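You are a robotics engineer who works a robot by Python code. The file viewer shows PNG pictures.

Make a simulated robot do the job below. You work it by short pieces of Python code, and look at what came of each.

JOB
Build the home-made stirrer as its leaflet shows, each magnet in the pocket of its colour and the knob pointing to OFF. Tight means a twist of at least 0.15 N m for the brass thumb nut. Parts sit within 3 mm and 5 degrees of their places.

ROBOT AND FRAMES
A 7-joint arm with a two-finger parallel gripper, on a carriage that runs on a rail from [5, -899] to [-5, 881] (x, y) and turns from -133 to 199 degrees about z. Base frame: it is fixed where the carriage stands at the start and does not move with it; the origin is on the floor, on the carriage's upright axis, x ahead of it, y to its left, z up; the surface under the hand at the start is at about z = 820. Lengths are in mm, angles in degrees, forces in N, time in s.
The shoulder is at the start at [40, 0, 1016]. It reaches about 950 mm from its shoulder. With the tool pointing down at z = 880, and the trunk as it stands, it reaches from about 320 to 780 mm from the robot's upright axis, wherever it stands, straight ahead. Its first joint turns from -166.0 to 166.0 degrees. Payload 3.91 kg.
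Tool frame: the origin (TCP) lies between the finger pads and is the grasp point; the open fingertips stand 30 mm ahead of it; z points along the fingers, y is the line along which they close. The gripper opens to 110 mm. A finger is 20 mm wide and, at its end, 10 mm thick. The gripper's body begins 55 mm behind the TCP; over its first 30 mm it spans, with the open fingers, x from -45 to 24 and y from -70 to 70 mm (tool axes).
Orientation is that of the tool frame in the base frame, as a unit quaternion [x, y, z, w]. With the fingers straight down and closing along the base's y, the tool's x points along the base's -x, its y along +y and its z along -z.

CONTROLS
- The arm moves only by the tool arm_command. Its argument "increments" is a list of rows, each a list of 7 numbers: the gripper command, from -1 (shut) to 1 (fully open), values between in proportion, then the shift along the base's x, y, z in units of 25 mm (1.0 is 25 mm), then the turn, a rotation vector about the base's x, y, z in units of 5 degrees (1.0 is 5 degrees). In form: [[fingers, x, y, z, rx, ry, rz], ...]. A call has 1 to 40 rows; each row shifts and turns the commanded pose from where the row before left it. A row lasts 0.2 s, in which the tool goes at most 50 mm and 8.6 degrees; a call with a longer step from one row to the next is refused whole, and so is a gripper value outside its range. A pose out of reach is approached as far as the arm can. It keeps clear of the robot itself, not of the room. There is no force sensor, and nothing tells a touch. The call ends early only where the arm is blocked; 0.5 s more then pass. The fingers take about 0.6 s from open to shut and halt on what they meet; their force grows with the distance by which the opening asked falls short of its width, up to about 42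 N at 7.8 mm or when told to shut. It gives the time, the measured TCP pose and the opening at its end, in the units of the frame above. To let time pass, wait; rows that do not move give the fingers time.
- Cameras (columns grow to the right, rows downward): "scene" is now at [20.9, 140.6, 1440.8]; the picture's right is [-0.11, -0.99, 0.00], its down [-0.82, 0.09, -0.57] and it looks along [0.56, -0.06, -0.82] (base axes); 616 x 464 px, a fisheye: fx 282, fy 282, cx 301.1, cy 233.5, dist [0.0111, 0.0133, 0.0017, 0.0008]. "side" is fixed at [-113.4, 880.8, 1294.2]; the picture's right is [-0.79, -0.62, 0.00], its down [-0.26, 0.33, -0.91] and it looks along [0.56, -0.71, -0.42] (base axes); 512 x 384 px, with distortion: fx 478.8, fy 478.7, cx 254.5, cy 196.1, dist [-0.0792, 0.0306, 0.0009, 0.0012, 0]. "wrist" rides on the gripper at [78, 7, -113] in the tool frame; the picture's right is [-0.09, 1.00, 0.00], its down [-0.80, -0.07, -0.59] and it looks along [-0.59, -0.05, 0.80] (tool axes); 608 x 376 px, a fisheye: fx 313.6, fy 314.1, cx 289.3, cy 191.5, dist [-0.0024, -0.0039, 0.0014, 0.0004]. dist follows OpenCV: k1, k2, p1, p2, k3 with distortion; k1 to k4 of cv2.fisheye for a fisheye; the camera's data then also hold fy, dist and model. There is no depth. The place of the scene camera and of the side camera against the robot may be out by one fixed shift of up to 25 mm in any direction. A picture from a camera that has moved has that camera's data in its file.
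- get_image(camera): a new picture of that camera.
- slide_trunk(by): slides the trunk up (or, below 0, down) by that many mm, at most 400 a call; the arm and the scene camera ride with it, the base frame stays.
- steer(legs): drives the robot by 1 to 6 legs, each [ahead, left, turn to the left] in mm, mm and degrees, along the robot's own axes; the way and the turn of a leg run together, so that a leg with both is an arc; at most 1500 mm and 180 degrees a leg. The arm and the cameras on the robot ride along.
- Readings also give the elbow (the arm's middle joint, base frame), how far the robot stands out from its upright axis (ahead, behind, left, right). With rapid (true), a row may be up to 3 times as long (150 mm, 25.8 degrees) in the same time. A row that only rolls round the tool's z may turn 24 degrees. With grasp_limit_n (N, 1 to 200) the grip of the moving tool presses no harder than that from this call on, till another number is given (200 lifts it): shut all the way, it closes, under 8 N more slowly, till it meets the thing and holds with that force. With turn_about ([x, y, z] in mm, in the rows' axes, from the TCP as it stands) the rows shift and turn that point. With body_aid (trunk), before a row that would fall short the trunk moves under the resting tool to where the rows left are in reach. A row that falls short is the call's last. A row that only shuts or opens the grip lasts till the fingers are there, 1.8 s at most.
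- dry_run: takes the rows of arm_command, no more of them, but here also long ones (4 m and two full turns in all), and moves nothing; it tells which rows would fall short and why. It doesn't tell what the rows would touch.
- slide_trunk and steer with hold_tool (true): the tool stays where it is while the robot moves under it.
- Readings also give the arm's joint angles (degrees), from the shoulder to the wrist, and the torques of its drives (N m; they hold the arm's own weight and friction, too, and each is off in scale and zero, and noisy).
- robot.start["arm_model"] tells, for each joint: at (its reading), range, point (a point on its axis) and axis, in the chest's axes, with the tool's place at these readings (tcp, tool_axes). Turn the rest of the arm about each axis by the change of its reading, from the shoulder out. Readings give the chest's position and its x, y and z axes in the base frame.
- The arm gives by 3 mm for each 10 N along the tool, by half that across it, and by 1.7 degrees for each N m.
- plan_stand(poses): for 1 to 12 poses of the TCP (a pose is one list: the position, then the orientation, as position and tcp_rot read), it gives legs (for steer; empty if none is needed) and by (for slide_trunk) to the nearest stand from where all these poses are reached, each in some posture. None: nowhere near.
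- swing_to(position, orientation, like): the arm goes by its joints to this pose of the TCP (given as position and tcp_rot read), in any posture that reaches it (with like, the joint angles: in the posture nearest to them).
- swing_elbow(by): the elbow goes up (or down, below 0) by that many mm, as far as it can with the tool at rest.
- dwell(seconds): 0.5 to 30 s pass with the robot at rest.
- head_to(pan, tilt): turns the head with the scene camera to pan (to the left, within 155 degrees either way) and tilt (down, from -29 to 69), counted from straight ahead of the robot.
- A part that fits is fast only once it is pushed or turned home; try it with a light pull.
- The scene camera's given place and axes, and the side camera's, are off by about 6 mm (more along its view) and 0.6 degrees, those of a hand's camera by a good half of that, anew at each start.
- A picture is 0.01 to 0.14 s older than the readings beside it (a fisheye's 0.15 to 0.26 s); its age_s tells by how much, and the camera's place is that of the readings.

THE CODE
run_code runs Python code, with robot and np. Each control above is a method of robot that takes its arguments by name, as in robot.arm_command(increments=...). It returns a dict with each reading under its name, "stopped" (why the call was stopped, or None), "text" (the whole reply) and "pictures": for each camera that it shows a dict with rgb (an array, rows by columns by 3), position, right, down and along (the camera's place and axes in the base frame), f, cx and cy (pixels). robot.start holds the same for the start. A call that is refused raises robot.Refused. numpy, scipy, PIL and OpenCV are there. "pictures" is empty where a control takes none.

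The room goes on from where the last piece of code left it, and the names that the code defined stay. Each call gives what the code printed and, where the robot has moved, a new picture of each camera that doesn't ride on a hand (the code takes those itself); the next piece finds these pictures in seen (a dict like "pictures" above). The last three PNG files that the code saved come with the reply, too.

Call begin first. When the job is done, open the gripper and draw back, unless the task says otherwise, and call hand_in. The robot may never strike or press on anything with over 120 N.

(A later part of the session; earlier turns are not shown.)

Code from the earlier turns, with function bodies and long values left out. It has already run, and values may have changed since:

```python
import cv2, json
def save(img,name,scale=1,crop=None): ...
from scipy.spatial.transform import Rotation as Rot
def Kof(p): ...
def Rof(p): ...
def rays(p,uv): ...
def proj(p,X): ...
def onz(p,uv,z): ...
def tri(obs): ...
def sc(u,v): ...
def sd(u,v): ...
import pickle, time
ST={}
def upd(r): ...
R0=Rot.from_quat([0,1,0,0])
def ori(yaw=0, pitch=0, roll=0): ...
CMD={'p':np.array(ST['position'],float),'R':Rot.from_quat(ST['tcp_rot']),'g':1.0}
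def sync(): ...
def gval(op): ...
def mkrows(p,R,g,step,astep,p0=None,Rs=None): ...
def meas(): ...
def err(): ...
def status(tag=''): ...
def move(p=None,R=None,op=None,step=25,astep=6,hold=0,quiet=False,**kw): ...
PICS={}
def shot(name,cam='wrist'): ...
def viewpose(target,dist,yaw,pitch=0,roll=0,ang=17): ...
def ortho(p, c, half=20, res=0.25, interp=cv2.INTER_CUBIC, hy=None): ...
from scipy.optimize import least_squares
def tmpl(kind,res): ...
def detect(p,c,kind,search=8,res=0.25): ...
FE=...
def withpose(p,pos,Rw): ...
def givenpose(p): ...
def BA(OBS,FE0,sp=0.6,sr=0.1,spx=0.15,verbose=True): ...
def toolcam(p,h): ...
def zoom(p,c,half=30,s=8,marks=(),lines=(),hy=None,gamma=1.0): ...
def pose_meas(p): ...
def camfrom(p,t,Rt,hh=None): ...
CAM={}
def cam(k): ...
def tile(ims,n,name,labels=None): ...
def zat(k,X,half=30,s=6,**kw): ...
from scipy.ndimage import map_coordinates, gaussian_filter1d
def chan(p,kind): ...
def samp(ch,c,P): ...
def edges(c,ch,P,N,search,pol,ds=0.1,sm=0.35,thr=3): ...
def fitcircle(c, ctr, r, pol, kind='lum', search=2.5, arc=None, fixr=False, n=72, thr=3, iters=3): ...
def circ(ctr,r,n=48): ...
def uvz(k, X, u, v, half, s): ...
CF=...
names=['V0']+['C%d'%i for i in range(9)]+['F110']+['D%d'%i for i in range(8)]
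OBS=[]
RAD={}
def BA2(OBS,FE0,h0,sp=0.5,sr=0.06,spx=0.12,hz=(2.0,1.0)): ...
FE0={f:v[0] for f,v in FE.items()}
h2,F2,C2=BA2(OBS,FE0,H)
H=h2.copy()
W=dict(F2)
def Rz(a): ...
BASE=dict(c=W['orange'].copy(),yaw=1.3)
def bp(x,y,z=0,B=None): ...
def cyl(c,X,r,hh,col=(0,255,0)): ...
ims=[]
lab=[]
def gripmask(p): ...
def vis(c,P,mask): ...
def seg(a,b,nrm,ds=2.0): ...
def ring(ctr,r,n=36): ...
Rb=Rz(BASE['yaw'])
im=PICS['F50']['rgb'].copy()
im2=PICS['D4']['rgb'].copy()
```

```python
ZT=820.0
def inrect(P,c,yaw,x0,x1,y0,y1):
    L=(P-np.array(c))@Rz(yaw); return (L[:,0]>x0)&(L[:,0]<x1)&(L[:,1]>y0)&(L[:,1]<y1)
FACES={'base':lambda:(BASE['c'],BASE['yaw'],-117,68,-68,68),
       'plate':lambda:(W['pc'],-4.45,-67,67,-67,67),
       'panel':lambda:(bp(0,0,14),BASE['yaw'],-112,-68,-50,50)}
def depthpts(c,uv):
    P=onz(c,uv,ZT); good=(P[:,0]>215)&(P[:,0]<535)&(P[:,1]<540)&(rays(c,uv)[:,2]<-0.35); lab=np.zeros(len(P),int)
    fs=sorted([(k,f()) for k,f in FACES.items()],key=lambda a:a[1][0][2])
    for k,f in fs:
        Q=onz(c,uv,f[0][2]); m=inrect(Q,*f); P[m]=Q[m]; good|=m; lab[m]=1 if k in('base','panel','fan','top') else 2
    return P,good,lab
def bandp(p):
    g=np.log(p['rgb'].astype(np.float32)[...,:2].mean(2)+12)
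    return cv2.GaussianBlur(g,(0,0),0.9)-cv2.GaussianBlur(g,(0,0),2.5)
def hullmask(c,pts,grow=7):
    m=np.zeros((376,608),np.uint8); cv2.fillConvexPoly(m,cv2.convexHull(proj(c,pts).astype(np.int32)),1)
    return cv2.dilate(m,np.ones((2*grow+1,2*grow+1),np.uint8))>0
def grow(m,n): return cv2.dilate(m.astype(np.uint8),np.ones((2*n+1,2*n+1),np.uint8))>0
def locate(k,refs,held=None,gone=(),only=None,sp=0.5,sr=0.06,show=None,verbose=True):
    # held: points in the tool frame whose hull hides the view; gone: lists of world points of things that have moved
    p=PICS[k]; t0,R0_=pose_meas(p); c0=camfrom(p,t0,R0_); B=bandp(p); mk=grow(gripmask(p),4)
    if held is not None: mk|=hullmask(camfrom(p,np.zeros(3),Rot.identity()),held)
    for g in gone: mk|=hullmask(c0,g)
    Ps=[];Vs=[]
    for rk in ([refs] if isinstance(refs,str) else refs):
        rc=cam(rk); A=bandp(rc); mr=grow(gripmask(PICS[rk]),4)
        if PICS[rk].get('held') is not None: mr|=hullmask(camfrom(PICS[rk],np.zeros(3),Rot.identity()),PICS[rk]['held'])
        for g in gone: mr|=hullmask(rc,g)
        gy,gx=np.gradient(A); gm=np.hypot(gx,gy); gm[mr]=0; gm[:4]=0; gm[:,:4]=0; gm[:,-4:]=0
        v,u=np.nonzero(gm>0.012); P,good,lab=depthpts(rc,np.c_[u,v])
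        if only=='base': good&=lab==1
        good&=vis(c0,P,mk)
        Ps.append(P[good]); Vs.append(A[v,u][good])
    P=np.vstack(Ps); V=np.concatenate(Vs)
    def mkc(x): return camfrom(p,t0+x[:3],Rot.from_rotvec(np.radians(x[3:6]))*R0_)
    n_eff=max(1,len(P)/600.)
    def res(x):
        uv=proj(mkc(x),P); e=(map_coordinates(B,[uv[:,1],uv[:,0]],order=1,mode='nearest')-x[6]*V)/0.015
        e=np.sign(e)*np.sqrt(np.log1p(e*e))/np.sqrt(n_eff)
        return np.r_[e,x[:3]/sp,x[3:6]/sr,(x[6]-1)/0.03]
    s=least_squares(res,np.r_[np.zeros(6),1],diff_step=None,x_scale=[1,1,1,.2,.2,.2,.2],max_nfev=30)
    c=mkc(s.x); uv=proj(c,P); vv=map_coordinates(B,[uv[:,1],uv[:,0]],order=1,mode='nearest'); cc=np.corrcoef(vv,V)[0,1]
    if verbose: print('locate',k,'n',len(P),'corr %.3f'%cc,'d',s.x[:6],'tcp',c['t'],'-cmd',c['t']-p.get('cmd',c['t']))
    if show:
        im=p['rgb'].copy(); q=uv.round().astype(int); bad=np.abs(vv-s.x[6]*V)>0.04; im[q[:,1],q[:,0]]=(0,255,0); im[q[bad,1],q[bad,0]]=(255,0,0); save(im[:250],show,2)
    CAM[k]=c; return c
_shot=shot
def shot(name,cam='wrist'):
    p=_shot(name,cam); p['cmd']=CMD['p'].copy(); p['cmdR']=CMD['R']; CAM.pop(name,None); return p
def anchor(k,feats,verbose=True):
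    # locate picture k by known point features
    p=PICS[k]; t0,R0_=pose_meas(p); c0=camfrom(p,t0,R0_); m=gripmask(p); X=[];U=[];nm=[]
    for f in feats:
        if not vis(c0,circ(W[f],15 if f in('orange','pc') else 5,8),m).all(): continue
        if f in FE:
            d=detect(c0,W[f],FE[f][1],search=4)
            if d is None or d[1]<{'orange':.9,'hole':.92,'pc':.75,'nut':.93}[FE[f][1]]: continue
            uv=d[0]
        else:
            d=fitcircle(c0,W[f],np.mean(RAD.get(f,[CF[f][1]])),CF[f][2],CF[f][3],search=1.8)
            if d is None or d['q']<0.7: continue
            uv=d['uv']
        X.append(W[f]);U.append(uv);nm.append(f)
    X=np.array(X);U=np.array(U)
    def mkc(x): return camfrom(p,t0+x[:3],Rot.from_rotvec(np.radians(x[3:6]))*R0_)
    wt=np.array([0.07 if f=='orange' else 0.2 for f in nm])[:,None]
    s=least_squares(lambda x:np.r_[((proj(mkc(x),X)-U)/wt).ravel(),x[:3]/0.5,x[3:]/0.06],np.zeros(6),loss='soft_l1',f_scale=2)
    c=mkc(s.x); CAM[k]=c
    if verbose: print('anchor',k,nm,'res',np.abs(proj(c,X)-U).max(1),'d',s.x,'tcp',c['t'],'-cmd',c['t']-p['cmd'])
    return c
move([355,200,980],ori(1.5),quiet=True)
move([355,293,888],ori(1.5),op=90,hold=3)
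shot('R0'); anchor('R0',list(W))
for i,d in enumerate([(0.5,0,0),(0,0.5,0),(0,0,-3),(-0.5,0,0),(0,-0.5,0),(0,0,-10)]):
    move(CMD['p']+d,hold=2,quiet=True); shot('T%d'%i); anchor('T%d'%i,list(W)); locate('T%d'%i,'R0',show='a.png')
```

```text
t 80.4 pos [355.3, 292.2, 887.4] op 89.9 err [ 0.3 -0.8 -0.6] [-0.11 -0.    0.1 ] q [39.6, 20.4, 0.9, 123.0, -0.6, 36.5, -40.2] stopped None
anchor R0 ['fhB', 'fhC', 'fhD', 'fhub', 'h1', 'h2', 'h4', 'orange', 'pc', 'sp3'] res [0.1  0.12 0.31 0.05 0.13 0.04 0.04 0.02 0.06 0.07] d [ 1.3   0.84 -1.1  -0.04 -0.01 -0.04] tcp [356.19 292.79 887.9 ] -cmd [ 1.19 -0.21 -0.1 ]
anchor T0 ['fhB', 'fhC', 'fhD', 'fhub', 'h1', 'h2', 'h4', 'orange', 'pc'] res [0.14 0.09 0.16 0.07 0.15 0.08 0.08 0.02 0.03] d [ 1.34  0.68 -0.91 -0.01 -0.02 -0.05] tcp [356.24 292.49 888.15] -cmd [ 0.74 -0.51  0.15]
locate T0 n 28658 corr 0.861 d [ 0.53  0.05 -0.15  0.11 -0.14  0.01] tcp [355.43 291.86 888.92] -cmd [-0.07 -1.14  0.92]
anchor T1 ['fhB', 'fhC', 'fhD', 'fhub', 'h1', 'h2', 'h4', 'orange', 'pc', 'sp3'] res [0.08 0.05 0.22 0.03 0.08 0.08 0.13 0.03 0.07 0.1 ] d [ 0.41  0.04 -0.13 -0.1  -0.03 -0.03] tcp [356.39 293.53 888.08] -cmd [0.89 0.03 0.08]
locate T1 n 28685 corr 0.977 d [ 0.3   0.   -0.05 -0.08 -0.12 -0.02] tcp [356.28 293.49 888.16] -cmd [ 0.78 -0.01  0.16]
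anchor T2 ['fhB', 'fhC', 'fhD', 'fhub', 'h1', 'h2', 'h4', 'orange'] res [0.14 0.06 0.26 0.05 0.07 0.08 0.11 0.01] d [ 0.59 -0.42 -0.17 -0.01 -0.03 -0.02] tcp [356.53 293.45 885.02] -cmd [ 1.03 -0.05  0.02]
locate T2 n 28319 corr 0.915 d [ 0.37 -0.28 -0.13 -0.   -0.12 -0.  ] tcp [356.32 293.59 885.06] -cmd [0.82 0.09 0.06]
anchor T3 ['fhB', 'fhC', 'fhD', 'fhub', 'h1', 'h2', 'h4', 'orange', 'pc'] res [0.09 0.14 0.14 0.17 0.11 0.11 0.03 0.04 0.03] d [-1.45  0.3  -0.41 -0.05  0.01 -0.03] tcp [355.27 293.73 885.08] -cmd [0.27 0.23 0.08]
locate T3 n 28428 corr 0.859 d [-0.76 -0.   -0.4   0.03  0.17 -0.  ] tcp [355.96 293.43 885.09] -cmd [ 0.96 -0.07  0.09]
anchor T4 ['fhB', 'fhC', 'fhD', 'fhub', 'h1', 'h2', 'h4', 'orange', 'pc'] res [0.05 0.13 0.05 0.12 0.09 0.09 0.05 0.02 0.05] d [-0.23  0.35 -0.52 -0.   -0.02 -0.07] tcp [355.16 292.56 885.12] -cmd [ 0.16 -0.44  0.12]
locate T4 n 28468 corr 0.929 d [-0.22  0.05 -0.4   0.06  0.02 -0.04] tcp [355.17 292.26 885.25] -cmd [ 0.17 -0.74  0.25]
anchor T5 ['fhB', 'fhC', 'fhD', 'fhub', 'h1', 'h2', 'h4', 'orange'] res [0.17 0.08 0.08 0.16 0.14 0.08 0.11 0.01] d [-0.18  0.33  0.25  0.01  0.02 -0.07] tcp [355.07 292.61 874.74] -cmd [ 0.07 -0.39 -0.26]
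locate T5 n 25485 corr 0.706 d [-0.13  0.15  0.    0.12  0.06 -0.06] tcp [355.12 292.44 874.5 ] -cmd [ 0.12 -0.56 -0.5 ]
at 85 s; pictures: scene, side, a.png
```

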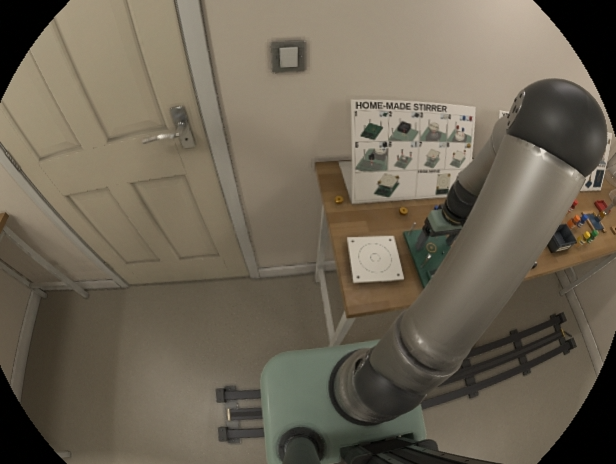

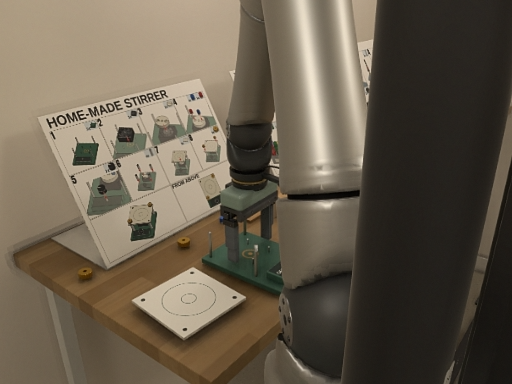

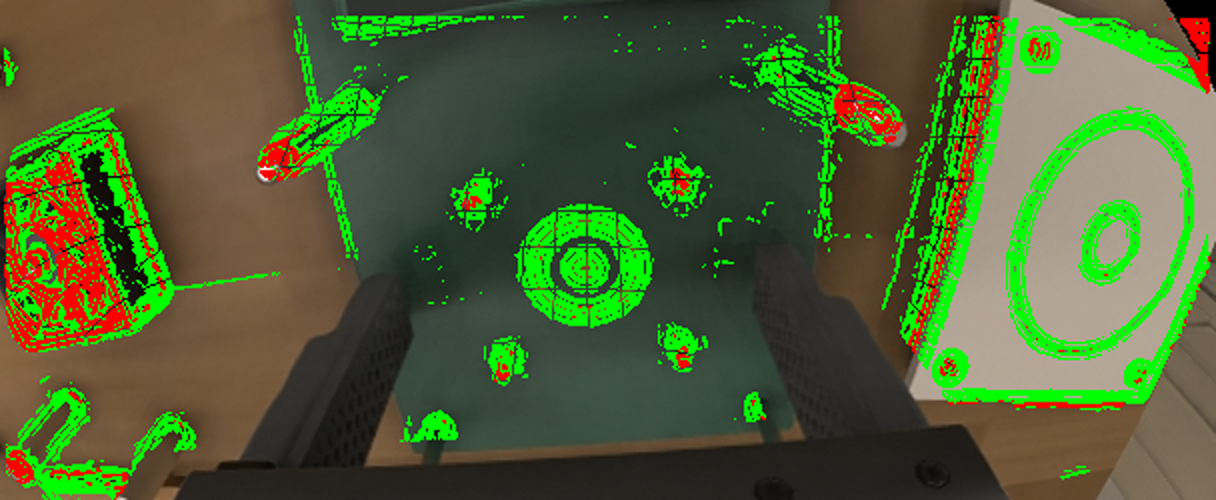

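```python
def bandp(p):
    g=np.log(p['rgb'].astype(np.float64)[...,:2].mean(2)+12)
    B=cv2.GaussianBlur(g,(0,0),0.9)-cv2.GaussianBlur(g,(0,0),2.5)
    return B
_gm=gripmask
yy,xx=np.mgrid[:376,:608]; VIGN=np.hypot(xx-289.3,yy-191.5)>325
def gripmask(p): return _gm(p)|VIGN
FANW=np.array([[325.6+x,117.1+y,z] for x in(-32,32) for y in(-32,32) for z in(820,850)])
t=time.time()
for i in range(6):
    a=anchor('T%d'%i,list(W),verbose=False); c=locate('T%d'%i,'R0',gone=[FANW],show='a.png'); print('   diff',c['t']-a['t'], onz(c,proj(a,W['orange']),833.9)-W['orange'])
print(time.time()-t)
```

```text
locate T0 n 20569 corr 0.991 d [ 1.33  0.67 -0.89 -0.01 -0.02 -0.05] tcp [356.23 292.48 888.18] -cmd [ 0.73 -0.52  0.18]
   diff [-0.01 -0.01  0.02] [[-0.01 -0.01  0.02]]
locate T1 n 20588 corr 0.986 d [ 0.39  0.07 -0.12 -0.1  -0.08 -0.02] tcp [356.37 293.57 888.09] -cmd [0.87 0.07 0.09]
   diff [-0.02  0.03  0.01] [[0.02 0.03 0.02]]
locate T2 n 20350 corr 0.974 d [ 0.59 -0.46 -0.22  0.02 -0.04  0.  ] tcp [356.54 293.41 884.98] -cmd [ 1.04 -0.09 -0.02]
   diff [ 0.   -0.04 -0.05] [[-0.02 -0.02  0.02]]
locate T3 n 20439 corr 0.951 d [-1.47  0.26 -0.42 -0.03  0.02 -0.03] tcp [355.25 293.69 885.07] -cmd [0.25 0.19 0.07]
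   diff [-0.02 -0.04 -0.01] [[-0.04 -0.03  0.02]]
locate T4 n 20391 corr 0.946 d [-0.27  0.3  -0.53  0.01 -0.02 -0.07] tcp [355.12 292.51 885.11] -cmd [ 0.12 -0.49  0.11]
   diff [-0.04 -0.06 -0.01] [[-0.05 -0.04  0.02]]
locate T5 n 18300 corr 0.837 d [-0.17  0.26  0.21  0.05  0.08 -0.07] tcp [355.08 292.54 874.71] -cmd [ 0.08 -0.46 -0.29]
   diff [ 0.01 -0.07 -0.04] [[-0.06 -0.04  0.02]]
7.504046678543091
at 85 s; pictures: a.png
```

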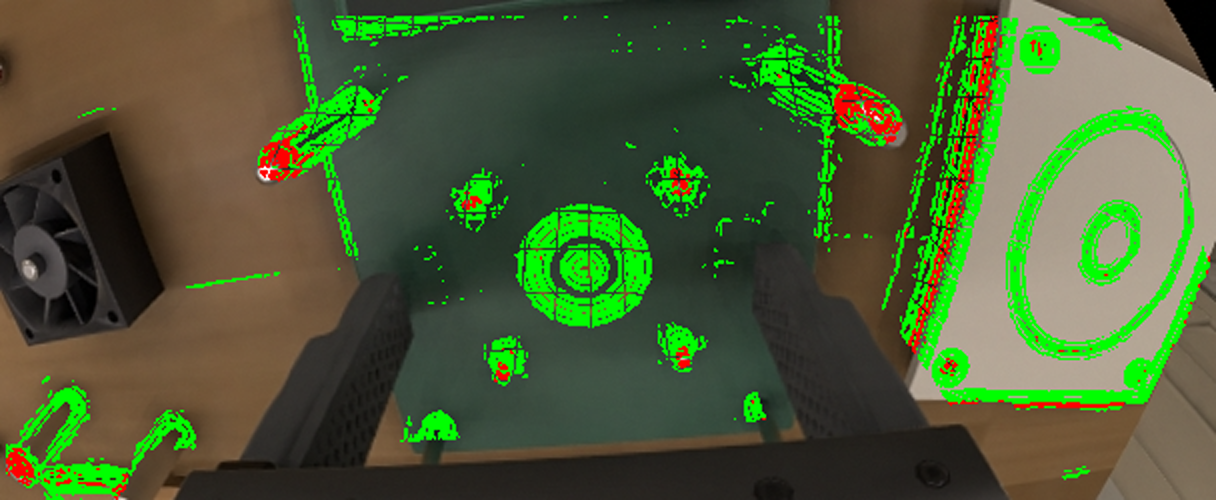

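```python
for i in range(6): anchor('T%d'%i,list(W),verbose=False)
def blob(c,X,rad=5,kind='B'):
    uv=proj(c,X)[0]; ch=chan(c,kind); u0,v0=np.round(uv).astype(int)
    if not(rad<u0<607-rad and rad<v0<370): return None
    w=ch[v0-rad:v0+rad+1,u0-rad:u0+rad+1]; bg=np.median(w); 
    if w.max()-bg<25: return None
    w=np.clip(w-(bg+0.25*(w.max()-bg)),0,0.3*(w.max()-bg)); g=np.arange(-rad,rad+1)
    return np.array([u0+(w.sum(0)@g)/w.sum(),v0+(w.sum(1)@g)/w.sum()])
TIP={}
for sx,sy,d,z in[(1,1,25,11),(1,-1,25,11),(-1,1,25,11),(-1,-1,25,11),(1,1,52,51),(-1,-1,52,51)]:
    X=bp(sx*d,sy*d,z); o=[]
    for k in names+['R0','T5']:
        c=cam(k)
        if np.linalg.norm(c['position']-X)<300 and vis(c,circ(X,5,8),gripmask(c)).all():
            b=blob(c,X,6)
            if b is not None and np.linalg.norm(b-proj(c,X)[0])<2.5: o.append((c,b))
    P,e=tri(o); TIP[(sx,sy,d)]=P; L=(P-BASE['c'])
    print(sx,sy,d,len(o),L@Rz(1.3),'yaw',np.degrees(np.arctan2(L[1],L[0])-np.arctan2(sy,sx)),np.abs(e).mean())
FAN=dict(c=np.mean([W['fh'+a] for a in'ABCD'],0),yaw=1.35); print(FAN)
move([355,293,945],quiet=True)
move([FAN['c'][0],FAN['c'][1],945],ori(FAN['yaw']),op=80,quiet=True)
move([FAN['c'][0]-0.5,FAN['c'][1],885],hold=3)
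shot('G0'); c=anchor('G0',list(W)); save(c['rgb'][:250],'a.png',2)
```

```text
1 1 25 14 [24.98 25.13 10.97] yaw 1.4723298640713873 0.175
1 -1 25 10 [ 25.14 -24.9   11.14] yaw 1.573403850903615 0.185
-1 1 25 13 [-25.1   25.06  11.25] yaw 1.3421557229240135 0.2
-1 -1 25 9 [-24.76 -25.05  11.04] yaw 1.633054413046642 0.19444444444444445
1 1 52 13 [51.67 52.25 51.75] yaw 1.61574484197364 0.2538461538461539
-1 -1 52 11 [-51.68 -52.06  51.99] yaw 1.510977421209918 0.21363636363636365
{'c': array([325.56, 117.08, 844.69]), 'yaw': 1.35}
 t 88.9 pos [325.7, 117.0, 885.4] op 80.4 err [ 0.64 -0.08  0.4 ] [-0.11 -0.    0.25] q [54.9, 33.2, -1.5, 101.1, 1.2, 45.7, -59.0] stopped None
anchor G0 ['dhole', 'disc', 'fhA', 'fhB', 'fhC', 'fhD', 'fhub', 'h2', 'orange'] res [0.07 0.08 0.16 0.07 0.06 0.2  0.05 0.14 0.01] d [ 0.27 -0.17 -0.15 -0.1   0.01 -0.04] tcp [325.42 116.94 885.2 ] -cmd [ 0.36 -0.14  0.2 ]
at 89 s; pictures: scene, side, a.png
```

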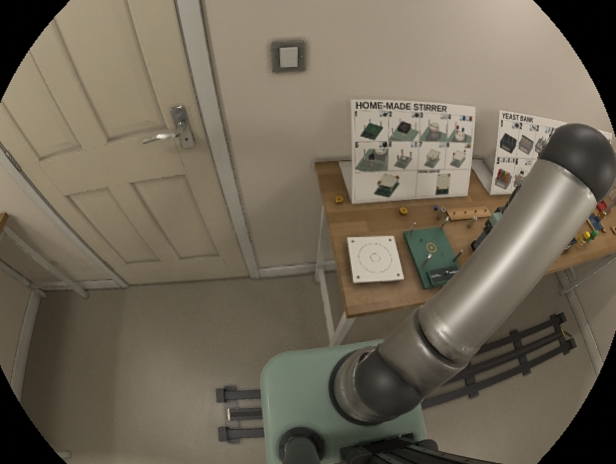

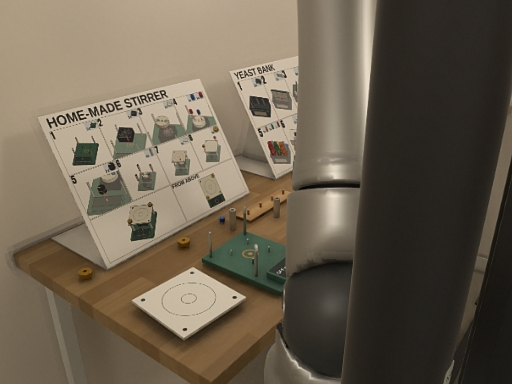

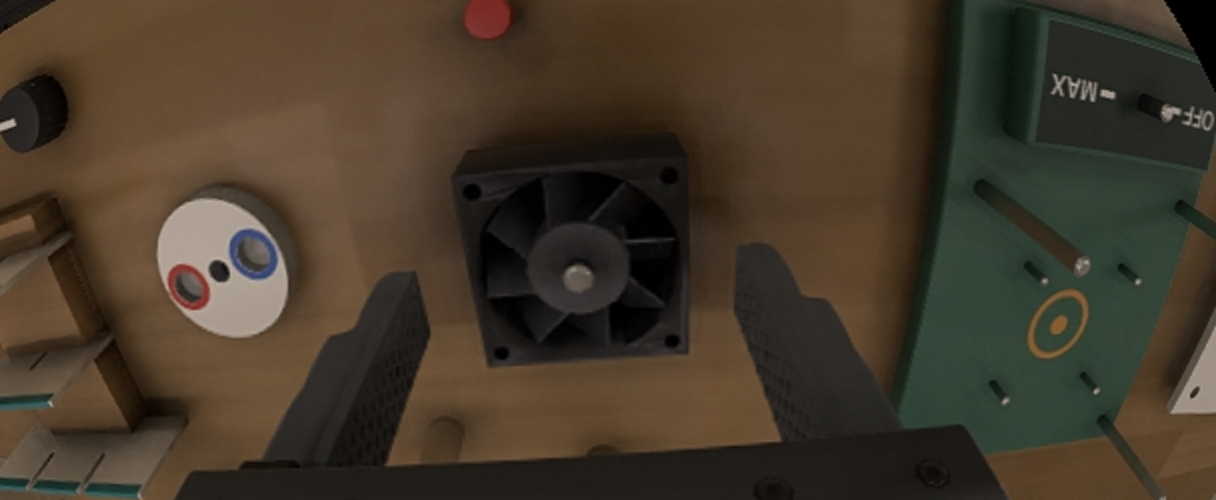

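```python
BASE['yaw']=1.53; BASE['c'][:2]+=[0.04,0.07]
move(CMD['p']+[0,0,-28],step=10,hold=2)
shot('G1'); c=anchor('G1',list(W))
move(op=0,hold=7,grasp_limit_n=20)
shot('G2'); c=locate('G2','G1',gone=[FANW])
move(CMD['p']+[0,0,30],step=8,hold=2)
shot('G3')
def toolc(k): return camfrom(PICS[k],np.zeros(3),Rot.identity())
def fanmeas(k,show=None):
    # fan pose in a z-up frame fixed to the tool (tool at the origin, yaw 0)
    c=camfrom(PICS[k],np.zeros(3),R0); X=[];U=[]
    for L in FANL:
        d=fitcircle(c,FANT['c']+Rz(FANT['yaw'])@L[:3],L[3],int(L[4]),'log',search=1.5,thr=2)
        if d and d['q']>0.7: X.append(L[:3]);U.append(d['uv'])
    X=np.array(X);U=np.array(U)
    s=least_squares(lambda x:(proj(c,x[:3]+X@Rz(x[3]).T)-U).ravel(),np.r_[FANT['c'],FANT['yaw']])
    print('fan in tool',k,len(X),s.x,np.abs(s.fun).max()); return s.x
FANL=[np.array([x,y,0,1.9,1.]) for x in(-25,25) for y in(-25,25)]+[np.array([0,0,-0.2,14,-1.])]
FANT=dict(c=np.array([0.1,0.1,844.7-857.2]),yaw=0)
for k in['G1','G2','G3']: x=fanmeas(k)
save(np.vstack([PICS['G2']['rgb'][:240],PICS['G3']['rgb'][:240]]),'a.png',2)
```

```text
t 90.0 pos [325.6, 115.7, 857.2] op 80.4 err [ 0.54 -1.38  0.2 ] [-0.11 -0.    0.25] q [55.0, 35.9, -1.5, 101.7, 1.3, 42.3, -59.0] stopped None
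anchor G1 ['dhole', 'disc', 'fhA', 'fhB', 'fhC', 'fhD', 'fhub', 'orange'] res [0.1  0.1  0.1  0.14 0.1  0.18 0.21 0.01] d [-0.86  0.34 -0.5   0.05  0.01 -0.03] tcp [325.03 117.03 857.32] -cmd [-0.03 -0.05  0.32]
 t 92.8 pos [325.6, 115.6, 857.3] op 59.3 err [ 0.54 -1.48  0.3 ] [-0.23 -0.   -0.32] q [54.9, 35.9, -1.6, 101.7, 1.3, 42.3, -58.7] stopped None
locate G2 n 18804 corr 0.987 d [-0.58  0.22  0.04 -0.04 -0.11  0.01] tcp [325.35 116.71 857.52] -cmd [ 0.28 -0.36  0.52]
 t 94.1 pos [324.5, 118.1, 886.9] op 59.3 err [-0.56  1.02 -0.1 ] [-0.23 -0.   -0.32] q [54.8, 32.8, -1.7, 101.3, 1.2, 45.8, -58.6] stopped None
fan in tool G1 5 [  0.55   0.05 -12.63  -0.13] 0.18564565912902253
fan in tool G2 5 [  0.15  -0.08 -12.87   0.01] 0.1278217104456587
fan in tool G3 5 [  0.15  -0.08 -12.88  -0.  ] 0.1308350922522834
at 94 s; pictures: scene, side, a.png
```

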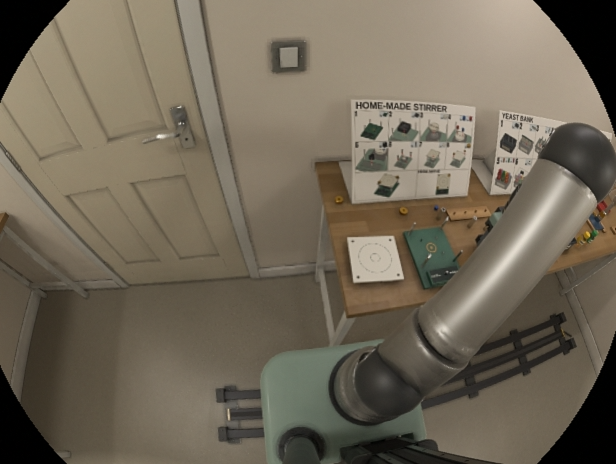

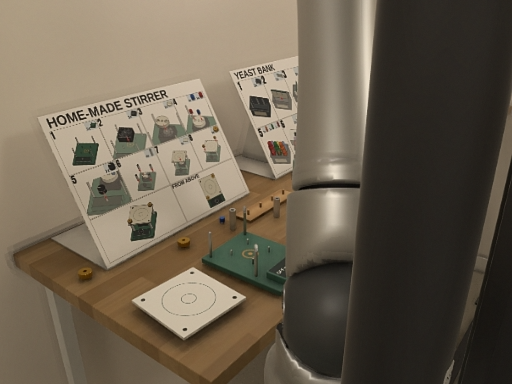

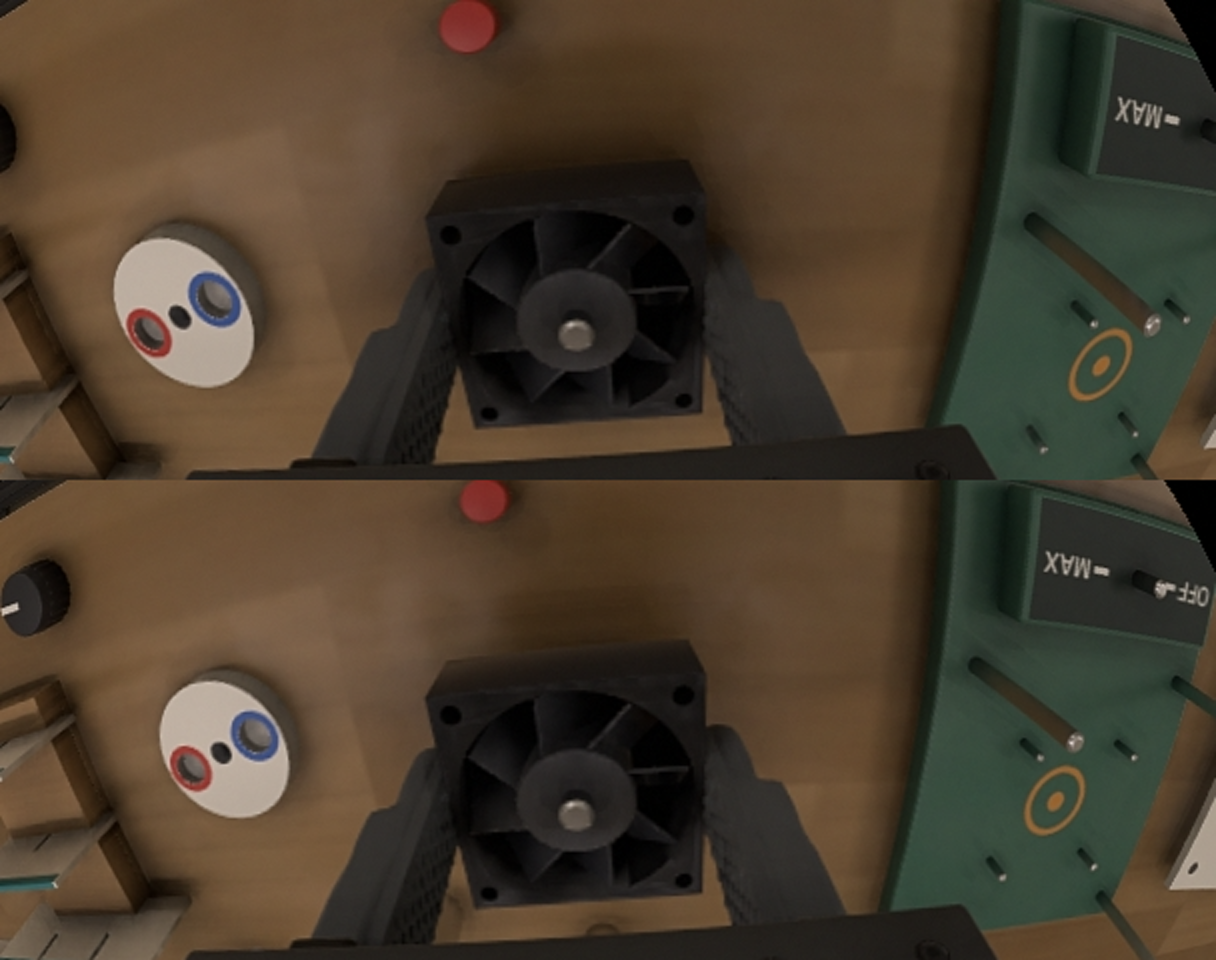

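```python
def up2tool(P): return R0.inv().apply(np.array(P,float))
def yawof(Rt): 
    v=Rt.apply([-1,0,0]); return np.degrees(np.arctan2(v[1],v[0]))
def wrap(a): return (a+180)%360-180
def servo(tag,pt,target,yaw,loc,tol=0.2,ytol=0.3,n=6,gain=0.7,zfix=True):
    # pt: point in the z-up tool frame; target: its wanted world place; yaw: wanted tool yaw
    for i in range(n):
        shot(tag); c=loc(tag)
        P=c['t']+c['Rt'].apply(up2tool(pt)); e=np.array(target)-P; ey=0 if yaw is None else wrap(yaw-yawof(c['Rt']))
        print('  servo',i,'err',e,'yaw err %.2f'%ey,'tilt',np.degrees(c['Rt'].apply([0,0,1])[:2]))
        if np.hypot(*e[:2])<tol and abs(ey)<ytol: return c,e
        if i==n-1: break
        d=e*(gain if np.hypot(*e[:2])<1.5 else 0.9)
        if not zfix: d[2]=0
        move(CMD['p']+d,Rot.from_euler('z',ey*0.7 if abs(ey)>ytol*0.6 else 0,degrees=True)*CMD['R'],hold=2,quiet=True)
    return c,e
FANH=up2tool([[x,y,z] for x in(-31,31) for y in(-31,31) for z in(-38,-7)])
move([CMD['p'][0],CMD['p'][1],950],step=20,quiet=True)
move([354.5,294.4,950],ori(1.53),step=20,quiet=True)
move([354.5,294.4,887],step=12,hold=2)
fb=np.array([0.15,-0.08,-37.6])
locF=lambda k:locate(k,'R0',held=FANH,gone=[FANW],show='a.png')
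c,e=servo('S',fb,BASE['c']+[0,0,15],1.53,locF)
fanmeas('S'); save(c['rgb'][:240],'b.png',2)
```

```text
t 99.4 pos [354.3, 294.0, 888.0] op 0.0 err [-0.2 -0.4  1. ] [ 0.23 -0.23 -0.15] q [40.1, 20.3, 1.3, 123.4, -0.3, 36.3, -40.4] stopped None
locate S n 15628 corr 0.953 d [ 0.18  0.11 -0.28  0.    0.02  0.02] tcp [354.78 293.76 887.51] -cmd [ 0.28 -0.64  0.51]
  servo 0 err [-0.05  0.66 -1.03] yaw err 0.21 tilt [0.17 0.14]
locate S n 15609 corr 0.934 d [ 0.42 -0.34  0.5  -0.13 -0.   -0.06] tcp [354.77 294.75 886.85] -cmd [ 0.31 -0.12  0.57]
  servo 1 err [-0.08 -0.3  -0.38] yaw err 0.23 tilt [0.23 0.1 ]
locate S n 15606 corr 0.937 d [ 0.3   0.17  0.21  0.01 -0.01 -0.08] tcp [354.74 294.79 886.93] -cmd [0.34 0.14 0.92]
  servo 2 err [-0.04 -0.36 -0.45] yaw err -0.28 tilt [0.2  0.11]
locate S n 15609 corr 0.958 d [ 0.05  0.47  0.23  0.02 -0.02 -0.04] tcp [355.83 294.61 885.9 ] -cmd [1.45 0.21 0.2 ]
  servo 3 err [-1.13 -0.18  0.58] yaw err -0.29 tilt [0.2  0.12]
locate S n 15630 corr 0.924 d [ 0.2  -0.24 -0.43 -0.    0.07 -0.03] tcp [354.54 293.72 885.94] -cmd [ 0.95 -0.55 -0.16]
  servo 4 err [0.14 0.72 0.54] yaw err 0.23 tilt [0.23 0.11]
locate S n 15623 corr 0.921 d [ 0.24  0.35 -0.32 -0.02  0.05 -0.02] tcp [354.7  294.84 885.95] -cmd [ 1.01  0.06 -0.53]
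  servo 5 err [-0.01 -0.39  0.53] yaw err 0.22 tilt [0.22 0.1 ]
Traceback (most recent call last):
  File "code26", line 25, in <module>
    fanmeas('S'); save(c['rgb'][:240],'b.png',2)
    ~~~~~~~^^^^^
  File "code25", line 17, in fanmeas
    s=least_squares(lambda x:(proj(c,x[:3]+X@Rz(x[3]).T)-U).ravel(),np.r_[FANT['c'],FANT['yaw']])
  File "code25", line 17, in <lambda>
    s=least_squares(lambda x:(proj(c,x[:3]+X@Rz(x[3]).T)-U).ravel(),np.r_[FANT['c'],FANT['yaw']])
                                           ~^~~~~~~~~~~
ValueError: matmul: Input operand 1 has a mismatch in its core dimension 0, with gufunc signature (n?,k),(k,m?)->(n?,m?) (size 3 is different from 0)
at 103 s; pictures: scene, side, a.png
```

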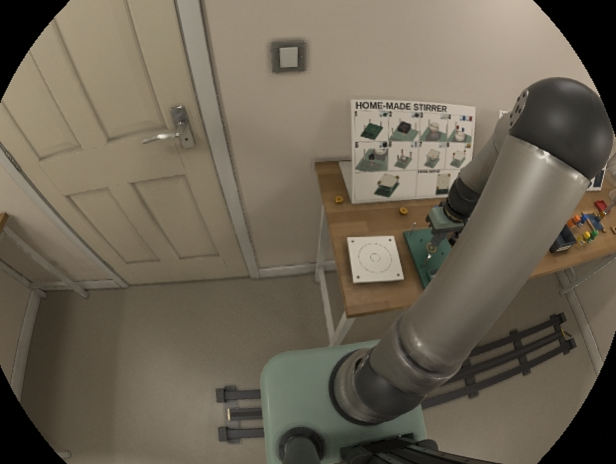

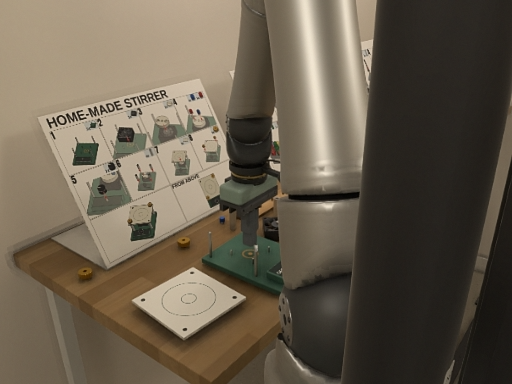

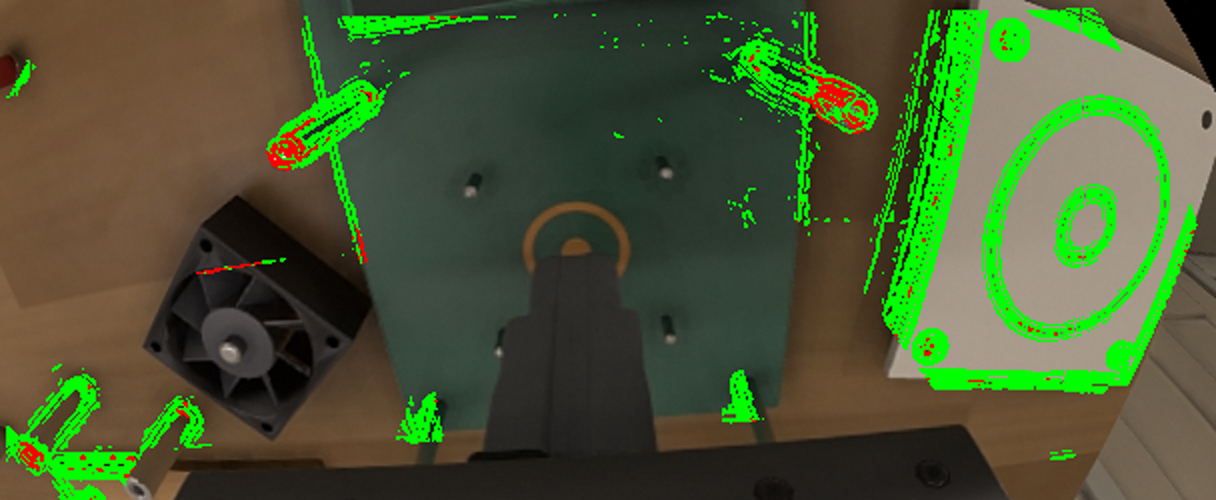

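```python
move([354.5,294.4,960],step=15,quiet=True)
move([370,190,975],ori(0),op=110,hold=4)
shot('V1'); c=anchor('V1',[f for f in W if not f.startswith('fh')])
im,_,_=ortho(c,(390,160,830),130,0.4,hy=230); save(im,'a.png')
save(c['rgb'][:240],'b.png',2)
```

```text
t 106.5 pos [372.3, 189.0, 974.4] op 110.0 err [ 2.3 -1.  -0.6] [-0.23  0.11 -0.11] q [45.5, 22.1, -1.7, 102.8, 0.6, 55.1, -47.7] stopped None
anchor V1 ['blue', 'dhole', 'disc', 'h1', 'h2', 'nA', 'orange', 'pc', 'sp1', 'sp2', 'sp3', 'sp4'] res [0.21 0.08 0.12 0.05 0.03 0.15 0.   0.13 0.14 0.06 0.11 0.14] d [-0.06  0.83 -0.13  0.03  0.    0.02] tcp [371.6  190.04 975.42] -cmd [1.6  0.04 0.42]
at 107 s; pictures: scene, side, a.png, b.png
```

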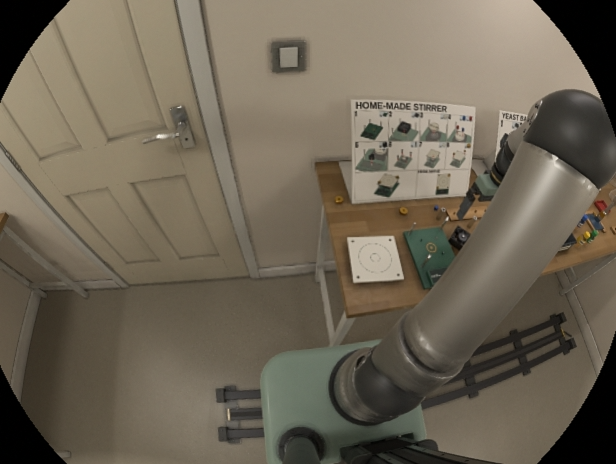

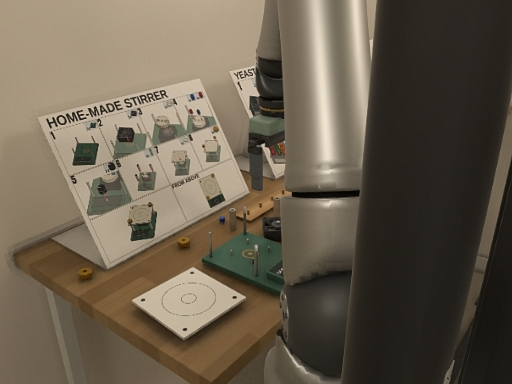

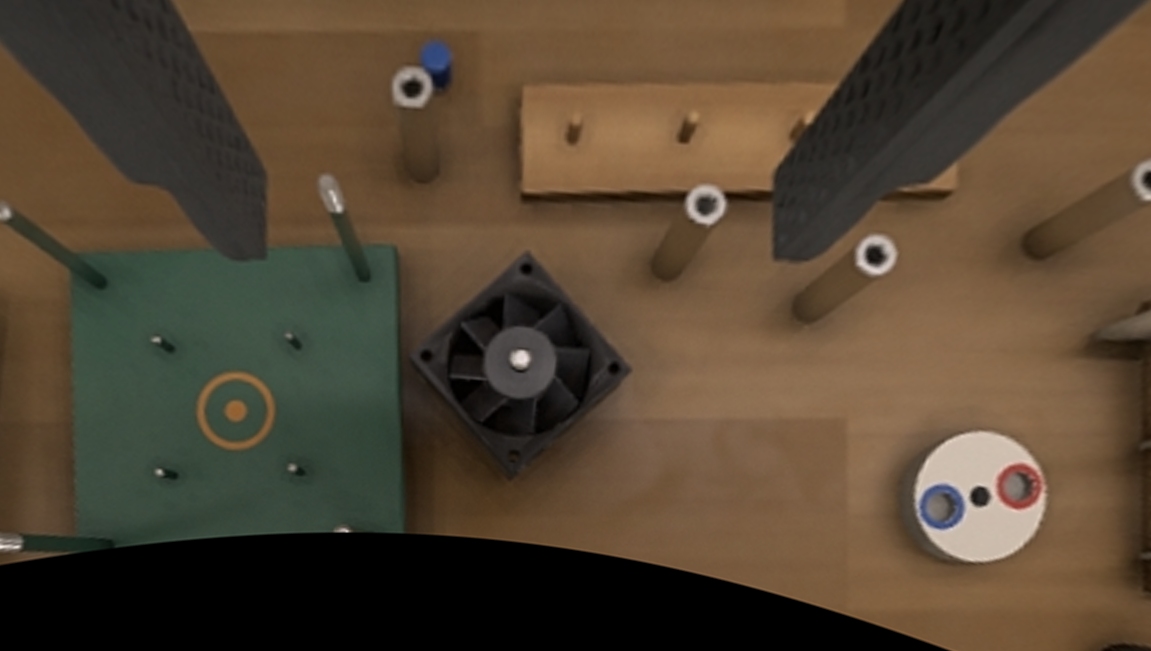

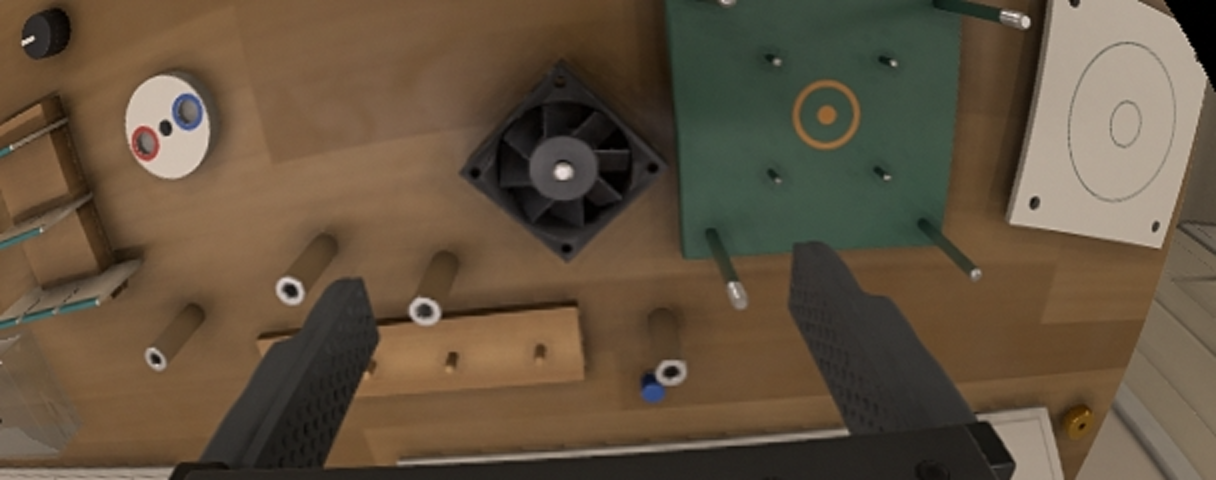

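```python
def fanworld(c,c0,yaw0,fixz=None):
    X=[];U=[]
    for L in FANL:
        d=fitcircle(c,np.array(c0)+Rz(yaw0)@L[:3],L[3],int(L[4]),'log',search=2,thr=2)
        if d and d['q']>0.6: X.append(L[:3]);U.append(d['uv'])
    X=np.array(X);U=np.array(U)
    s=least_squares(lambda x:np.r_[(proj(c,x[:3]+X@Rz(x[3]).T)-U).ravel(),0 if fixz is None else (x[2]-fixz)*10],np.r_[c0,yaw0])
    print('fan',len(X),s.x,np.abs(s.fun).max()); return s.x
c=cam('V1')
hp=onz(c,proj(c,[[520-0.4*r,390-0.4*q,830] for q,r in[(526,268),(614,368),(514,457),(426,356)]]),844.7); print(hp,hp.mean(0))
x=fanworld(c,hp.mean(0),41.3,844.7)
def orthorot(c,ctr,yaw,half=34,res=0.2,gamma=0.5):
    g=np.arange(half,-half-1e-6,-res); X,Y=np.meshgrid(g,g,indexing='ij')
    P=np.c_[X.ravel(),Y.ravel(),0*X.ravel()]@Rz(yaw).T+ctr; uv=proj(c,P).astype(np.float32).reshape(len(g),len(g),2)
    im=cv2.remap(c['rgb'],uv[...,0],uv[...,1],cv2.INTER_CUBIC); return (255*(im/255.)**gamma).astype(np.uint8)
tile([orthorot(cam('D4'),FAN['c'],1.35),orthorot(cam('G0'),FAN['c'],1.35),orthorot(cam('D2'),FAN['c'],1.35)]+[orthorot(c,x[:3],x[3]+a) for a in(0,-90,90,180)],4,'a.png',['orig','orig','orig',0,-90,90,180])
FAN2=x
```

```text
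[[406.13 180.71 844.7 ]
 [368.43 147.53 844.7 ]
 [334.87 185.23 844.7 ]
 [372.95 218.42 844.7 ]] [370.59 182.97 844.7 ]
fan 5 [370.72 183.07 844.7   41.2 ] 0.24094605295724136
at 107 s; pictures: a.png
```

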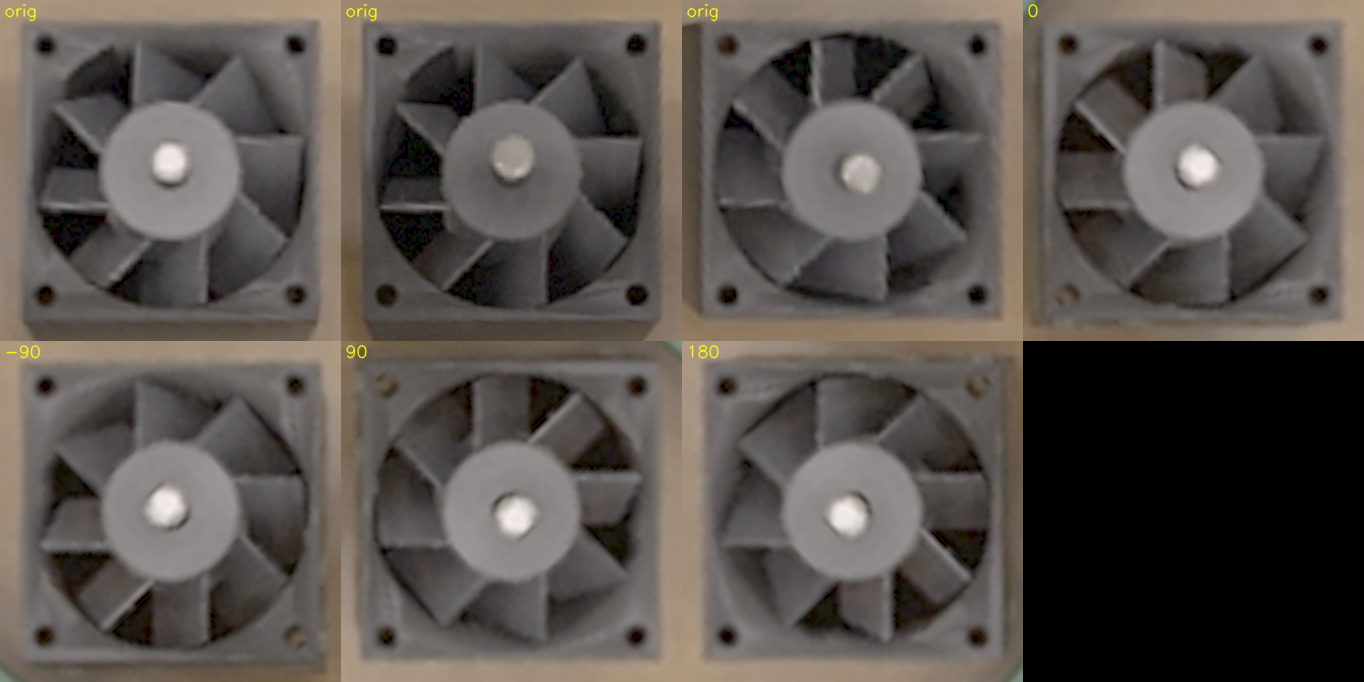

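```python
HOLD={'w':None}
_move=move
class Lost(Exception): pass
def move(p=None,R=None,op=None,**kw):
    if op is not None: HOLD['w']=None
    r=_move(p,R,op,**kw)
    if r['stopped']: raise Lost('stopped: %s'%r['stopped'])
    if HOLD['w'] is not None and abs(ST['opening']-HOLD['w'])>2.0:
        status('OPENING CHANGED'); raise Lost('opening %s, was %s'%(ST['opening'],HOLD['w']))
    return r
def grip(n,hold=7):
    move(op=0,hold=hold,grasp_limit_n=n); HOLD['w']=ST['opening']
def path(wps,hold=2,**kw):
    # wps: list of (p,R,step,astep), sent as one call
    rows=[];p0=CMD['p'];Rs=CMD['R']
    for p,R,st,ast in wps:
        if p is None: rows+=[[CMD['g'],0,0,0,0,0,0]]*st; continue
        rows+=mkrows(p,R,CMD['g'],st,ast,p0,Rs); p0=np.array(p,float);Rs=R
    rows+=[[CMD['g'],0,0,0,0,0,0]]*hold; rows=[[float(x) for x in r] for r in rows]
    for i in range(0,len(rows),40):
        r=upd(robot.arm_command(increments=rows[i:i+40],**kw))
        if r['stopped']: print(r['text']); sync(); raise Lost('stopped: %s'%r['stopped'])
    CMD['p']=p0.copy();CMD['R']=Rs
    if HOLD['w'] is not None and abs(ST['opening']-HOLD['w'])>2.0:
        status('OPENING CHANGED'); raise Lost('opening %s, was %s'%(ST['opening'],HOLD['w']))
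def zrot(a): return Rot.from_euler('z',a,degrees=True)
def approach(p,R,up=4):
    p=np.array(p,float)
    path([(p+[1.5,1.5,up],zrot(1.5)*R,25,6),(None,None,1,0),(p+[0,0,up],R,3,2),(None,None,1,0),(p,R,3,2)])
def servo(tag,pt,target,yaw,loc,tol=0.2,ytol=0.3,n=5,up=4):
    approach(CMD['p'],CMD['R'],up)
    for i in range(n):
        shot(tag); c=loc(tag)
        tg=target(c) if callable(target) else np.array(target)
        P=c['t']+c['Rt'].apply(up2tool(pt)); e=tg-P; ey=0 if yaw is None else wrap(yaw-yawof(c['Rt']))
        print('  servo',i,'err',e,'yaw err %.2f'%ey,'tilt',np.degrees(c['Rt'].apply([0,0,1])[:2]))
        if (np.hypot(*e[:2])<tol and abs(ey)<ytol) or i==n-1: return c,e
        approach(CMD['p']+e,zrot(ey)*CMD['R'],up)
FANW2=FAN2[:3]+np.array([[x,y,z] for x in(-32,32) for y in(-32,32) for z in(-25,6)])@Rz(FAN2[3]).T
WS=[f for f in W if not f.startswith('fh')]
move([FAN2[0]-.5,FAN2[1],940],ori(FAN2[3]),op=72,quiet=True)
move([FAN2[0]-.5,FAN2[1],884],step=15,hold=1)
c,e=servo('G4',[0,0,0],[FAN2[0],FAN2[1],884],FAN2[3],lambda k:anchor(k,WS),tol=0.3,ytol=0.4)
fanworld(c,FAN2[:3],FAN2[3],844.7); save(c['rgb'][:240],'a.png',2)
```

```text
t 109.7 pos [370.1, 182.0, 883.0] op 72.1 err [-0.12 -1.07 -1.  ] [ 0.07  0.15 -0.09] q [52.1, 30.8, 5.7, 106.1, -4.4, 43.6, -85.6] stopped None
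anchor G4 ['h4', 'sp2', 'sp3'] res [0.14 0.15 0.17] d [ 0.15  0.03 -0.23 -0.03 -0.02 -0.06] tcp [371.51 182.28 884.63] -cmd [ 1.29 -0.78  0.63]
  servo 0 err [-0.79  0.78 -0.63] yaw err 0.00 tilt [-0.18 -0.  ]
anchor G4 ['h4', 'sp2', 'sp3'] res [0.11 0.05 0.04] d [-0.24 -0.67 -0.43 -0.04 -0.01  0.02] tcp [369.84 182.49 884.07] -cmd [ 0.41 -1.36  0.7 ]
  servo 1 err [ 0.88  0.58 -0.07] yaw err 0.02 tilt [-0.09 -0.05]
anchor G4 ['h4', 'sp2', 'sp3'] res [0.1  0.15 0.16] d [ 0.35 -0.56  0.04 -0.01 -0.02 -0.06] tcp [371.12 183.49 883.55] -cmd [ 0.8  -0.93  0.25]
  servo 2 err [-0.39 -0.43  0.45] yaw err -0.03 tilt [-0.12 -0.07]
anchor G4 ['h4', 'sp2', 'sp3'] res [0.04 0.19 0.22] d [-0.31 -0.07 -0.09  0.02 -0.01 -0.06] tcp [370.62 183.22 884.07] -cmd [ 0.7  -0.78  0.32]
  servo 3 err [ 0.1  -0.15 -0.07] yaw err 0.18 tilt [-0.16 -0.1 ]
fan 5 [370.75 183.22 844.7   41.32] 0.15237134592325674
at 117 s; pictures: scene, side, a.png
```

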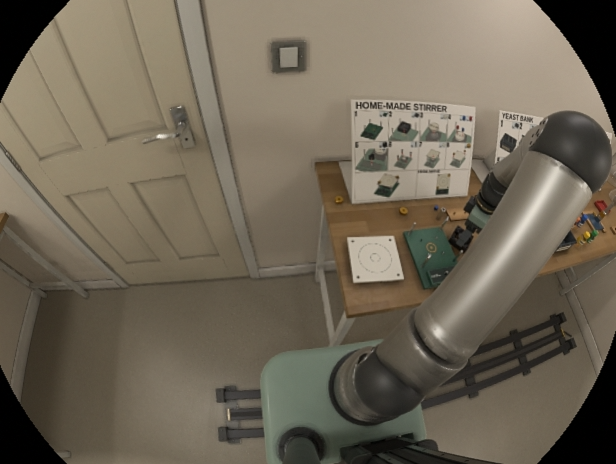

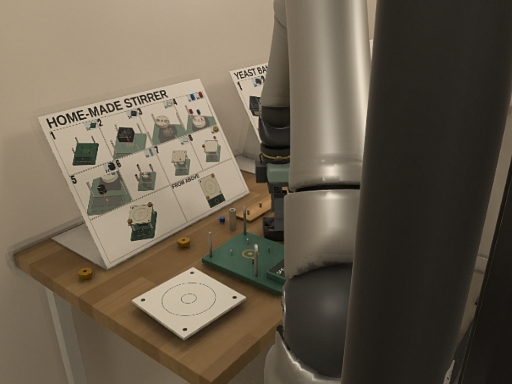

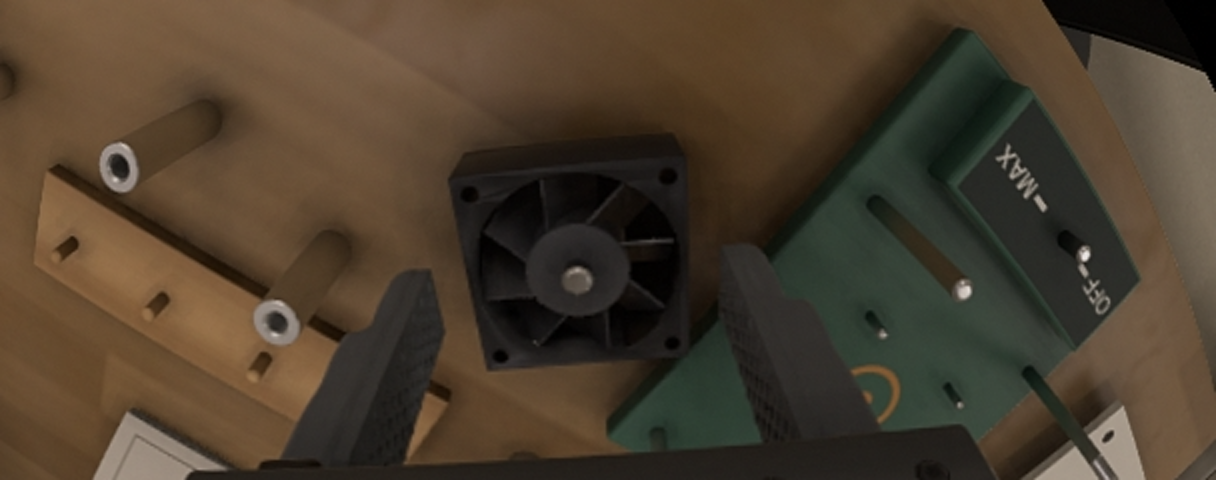

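```python
move(CMD['p']+[0,0,-30],step=8,hold=2)
grip(30)
FANT=dict(c=np.array([0.,0.,844.7-854.1]),yaw=0)
shot('G5'); fanmeas('G5')
move(CMD['p']+[0,0,10],step=5,hold=2); shot('G6'); fanmeas('G6')
r=upd(robot.dwell(seconds=3)); shot('G6'); fanmeas('G6'); print(r['opening'])
move(CMD['p']+[0,0,10],step=5,hold=2); shot('G7'); fanmeas('G7')
save(PICS['G7']['rgb'][:240],'a.png',2)
```

```text
t 117.8 pos [370.7, 183.4, 852.7] op 72.1 err [ 0.78 -0.6  -1.05] [-0.08  0.21 -0.08] q [51.6, 33.7, 5.3, 107.0, -4.9, 39.7, -84.9] stopped None
 t 120.0 pos [370.8, 183.4, 852.8] op 59.2 err [ 0.88 -0.6  -0.95] [-0.08  0.21 -0.08] q [51.6, 33.7, 5.3, 107.0, -4.9, 39.7, -84.9] stopped None
fan in tool G5 5 [-0.1   0.01 -8.92  0.24] 0.1637187996164755
 t 120.9 pos [371.0, 183.5, 862.6] op 59.2 err [ 1.08 -0.5  -1.15] [-0.08  0.21 -0.08] q [51.7, 32.7, 5.5, 106.8, -4.8, 40.9, -85.0] stopped None
fan in tool G6 5 [-0.11  0.01 -8.93  0.23] 0.13202921989059746
fan in tool G6 5 [-0.07  0.01 -8.98  0.22] 0.16848710134931366
59.2
 t 124.8 pos [371.8, 183.7, 874.5] op 59.2 err [ 1.88 -0.3   0.75] [-0.08  0.21 -0.08] q [51.9, 31.5, 5.6, 106.6, -4.6, 42.3, -85.1] stopped None
fan in tool G7 5 [-0.13  0.01 -8.87  0.22] 0.1533011294114317
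at 125 s; pictures: scene, side, a.png
```

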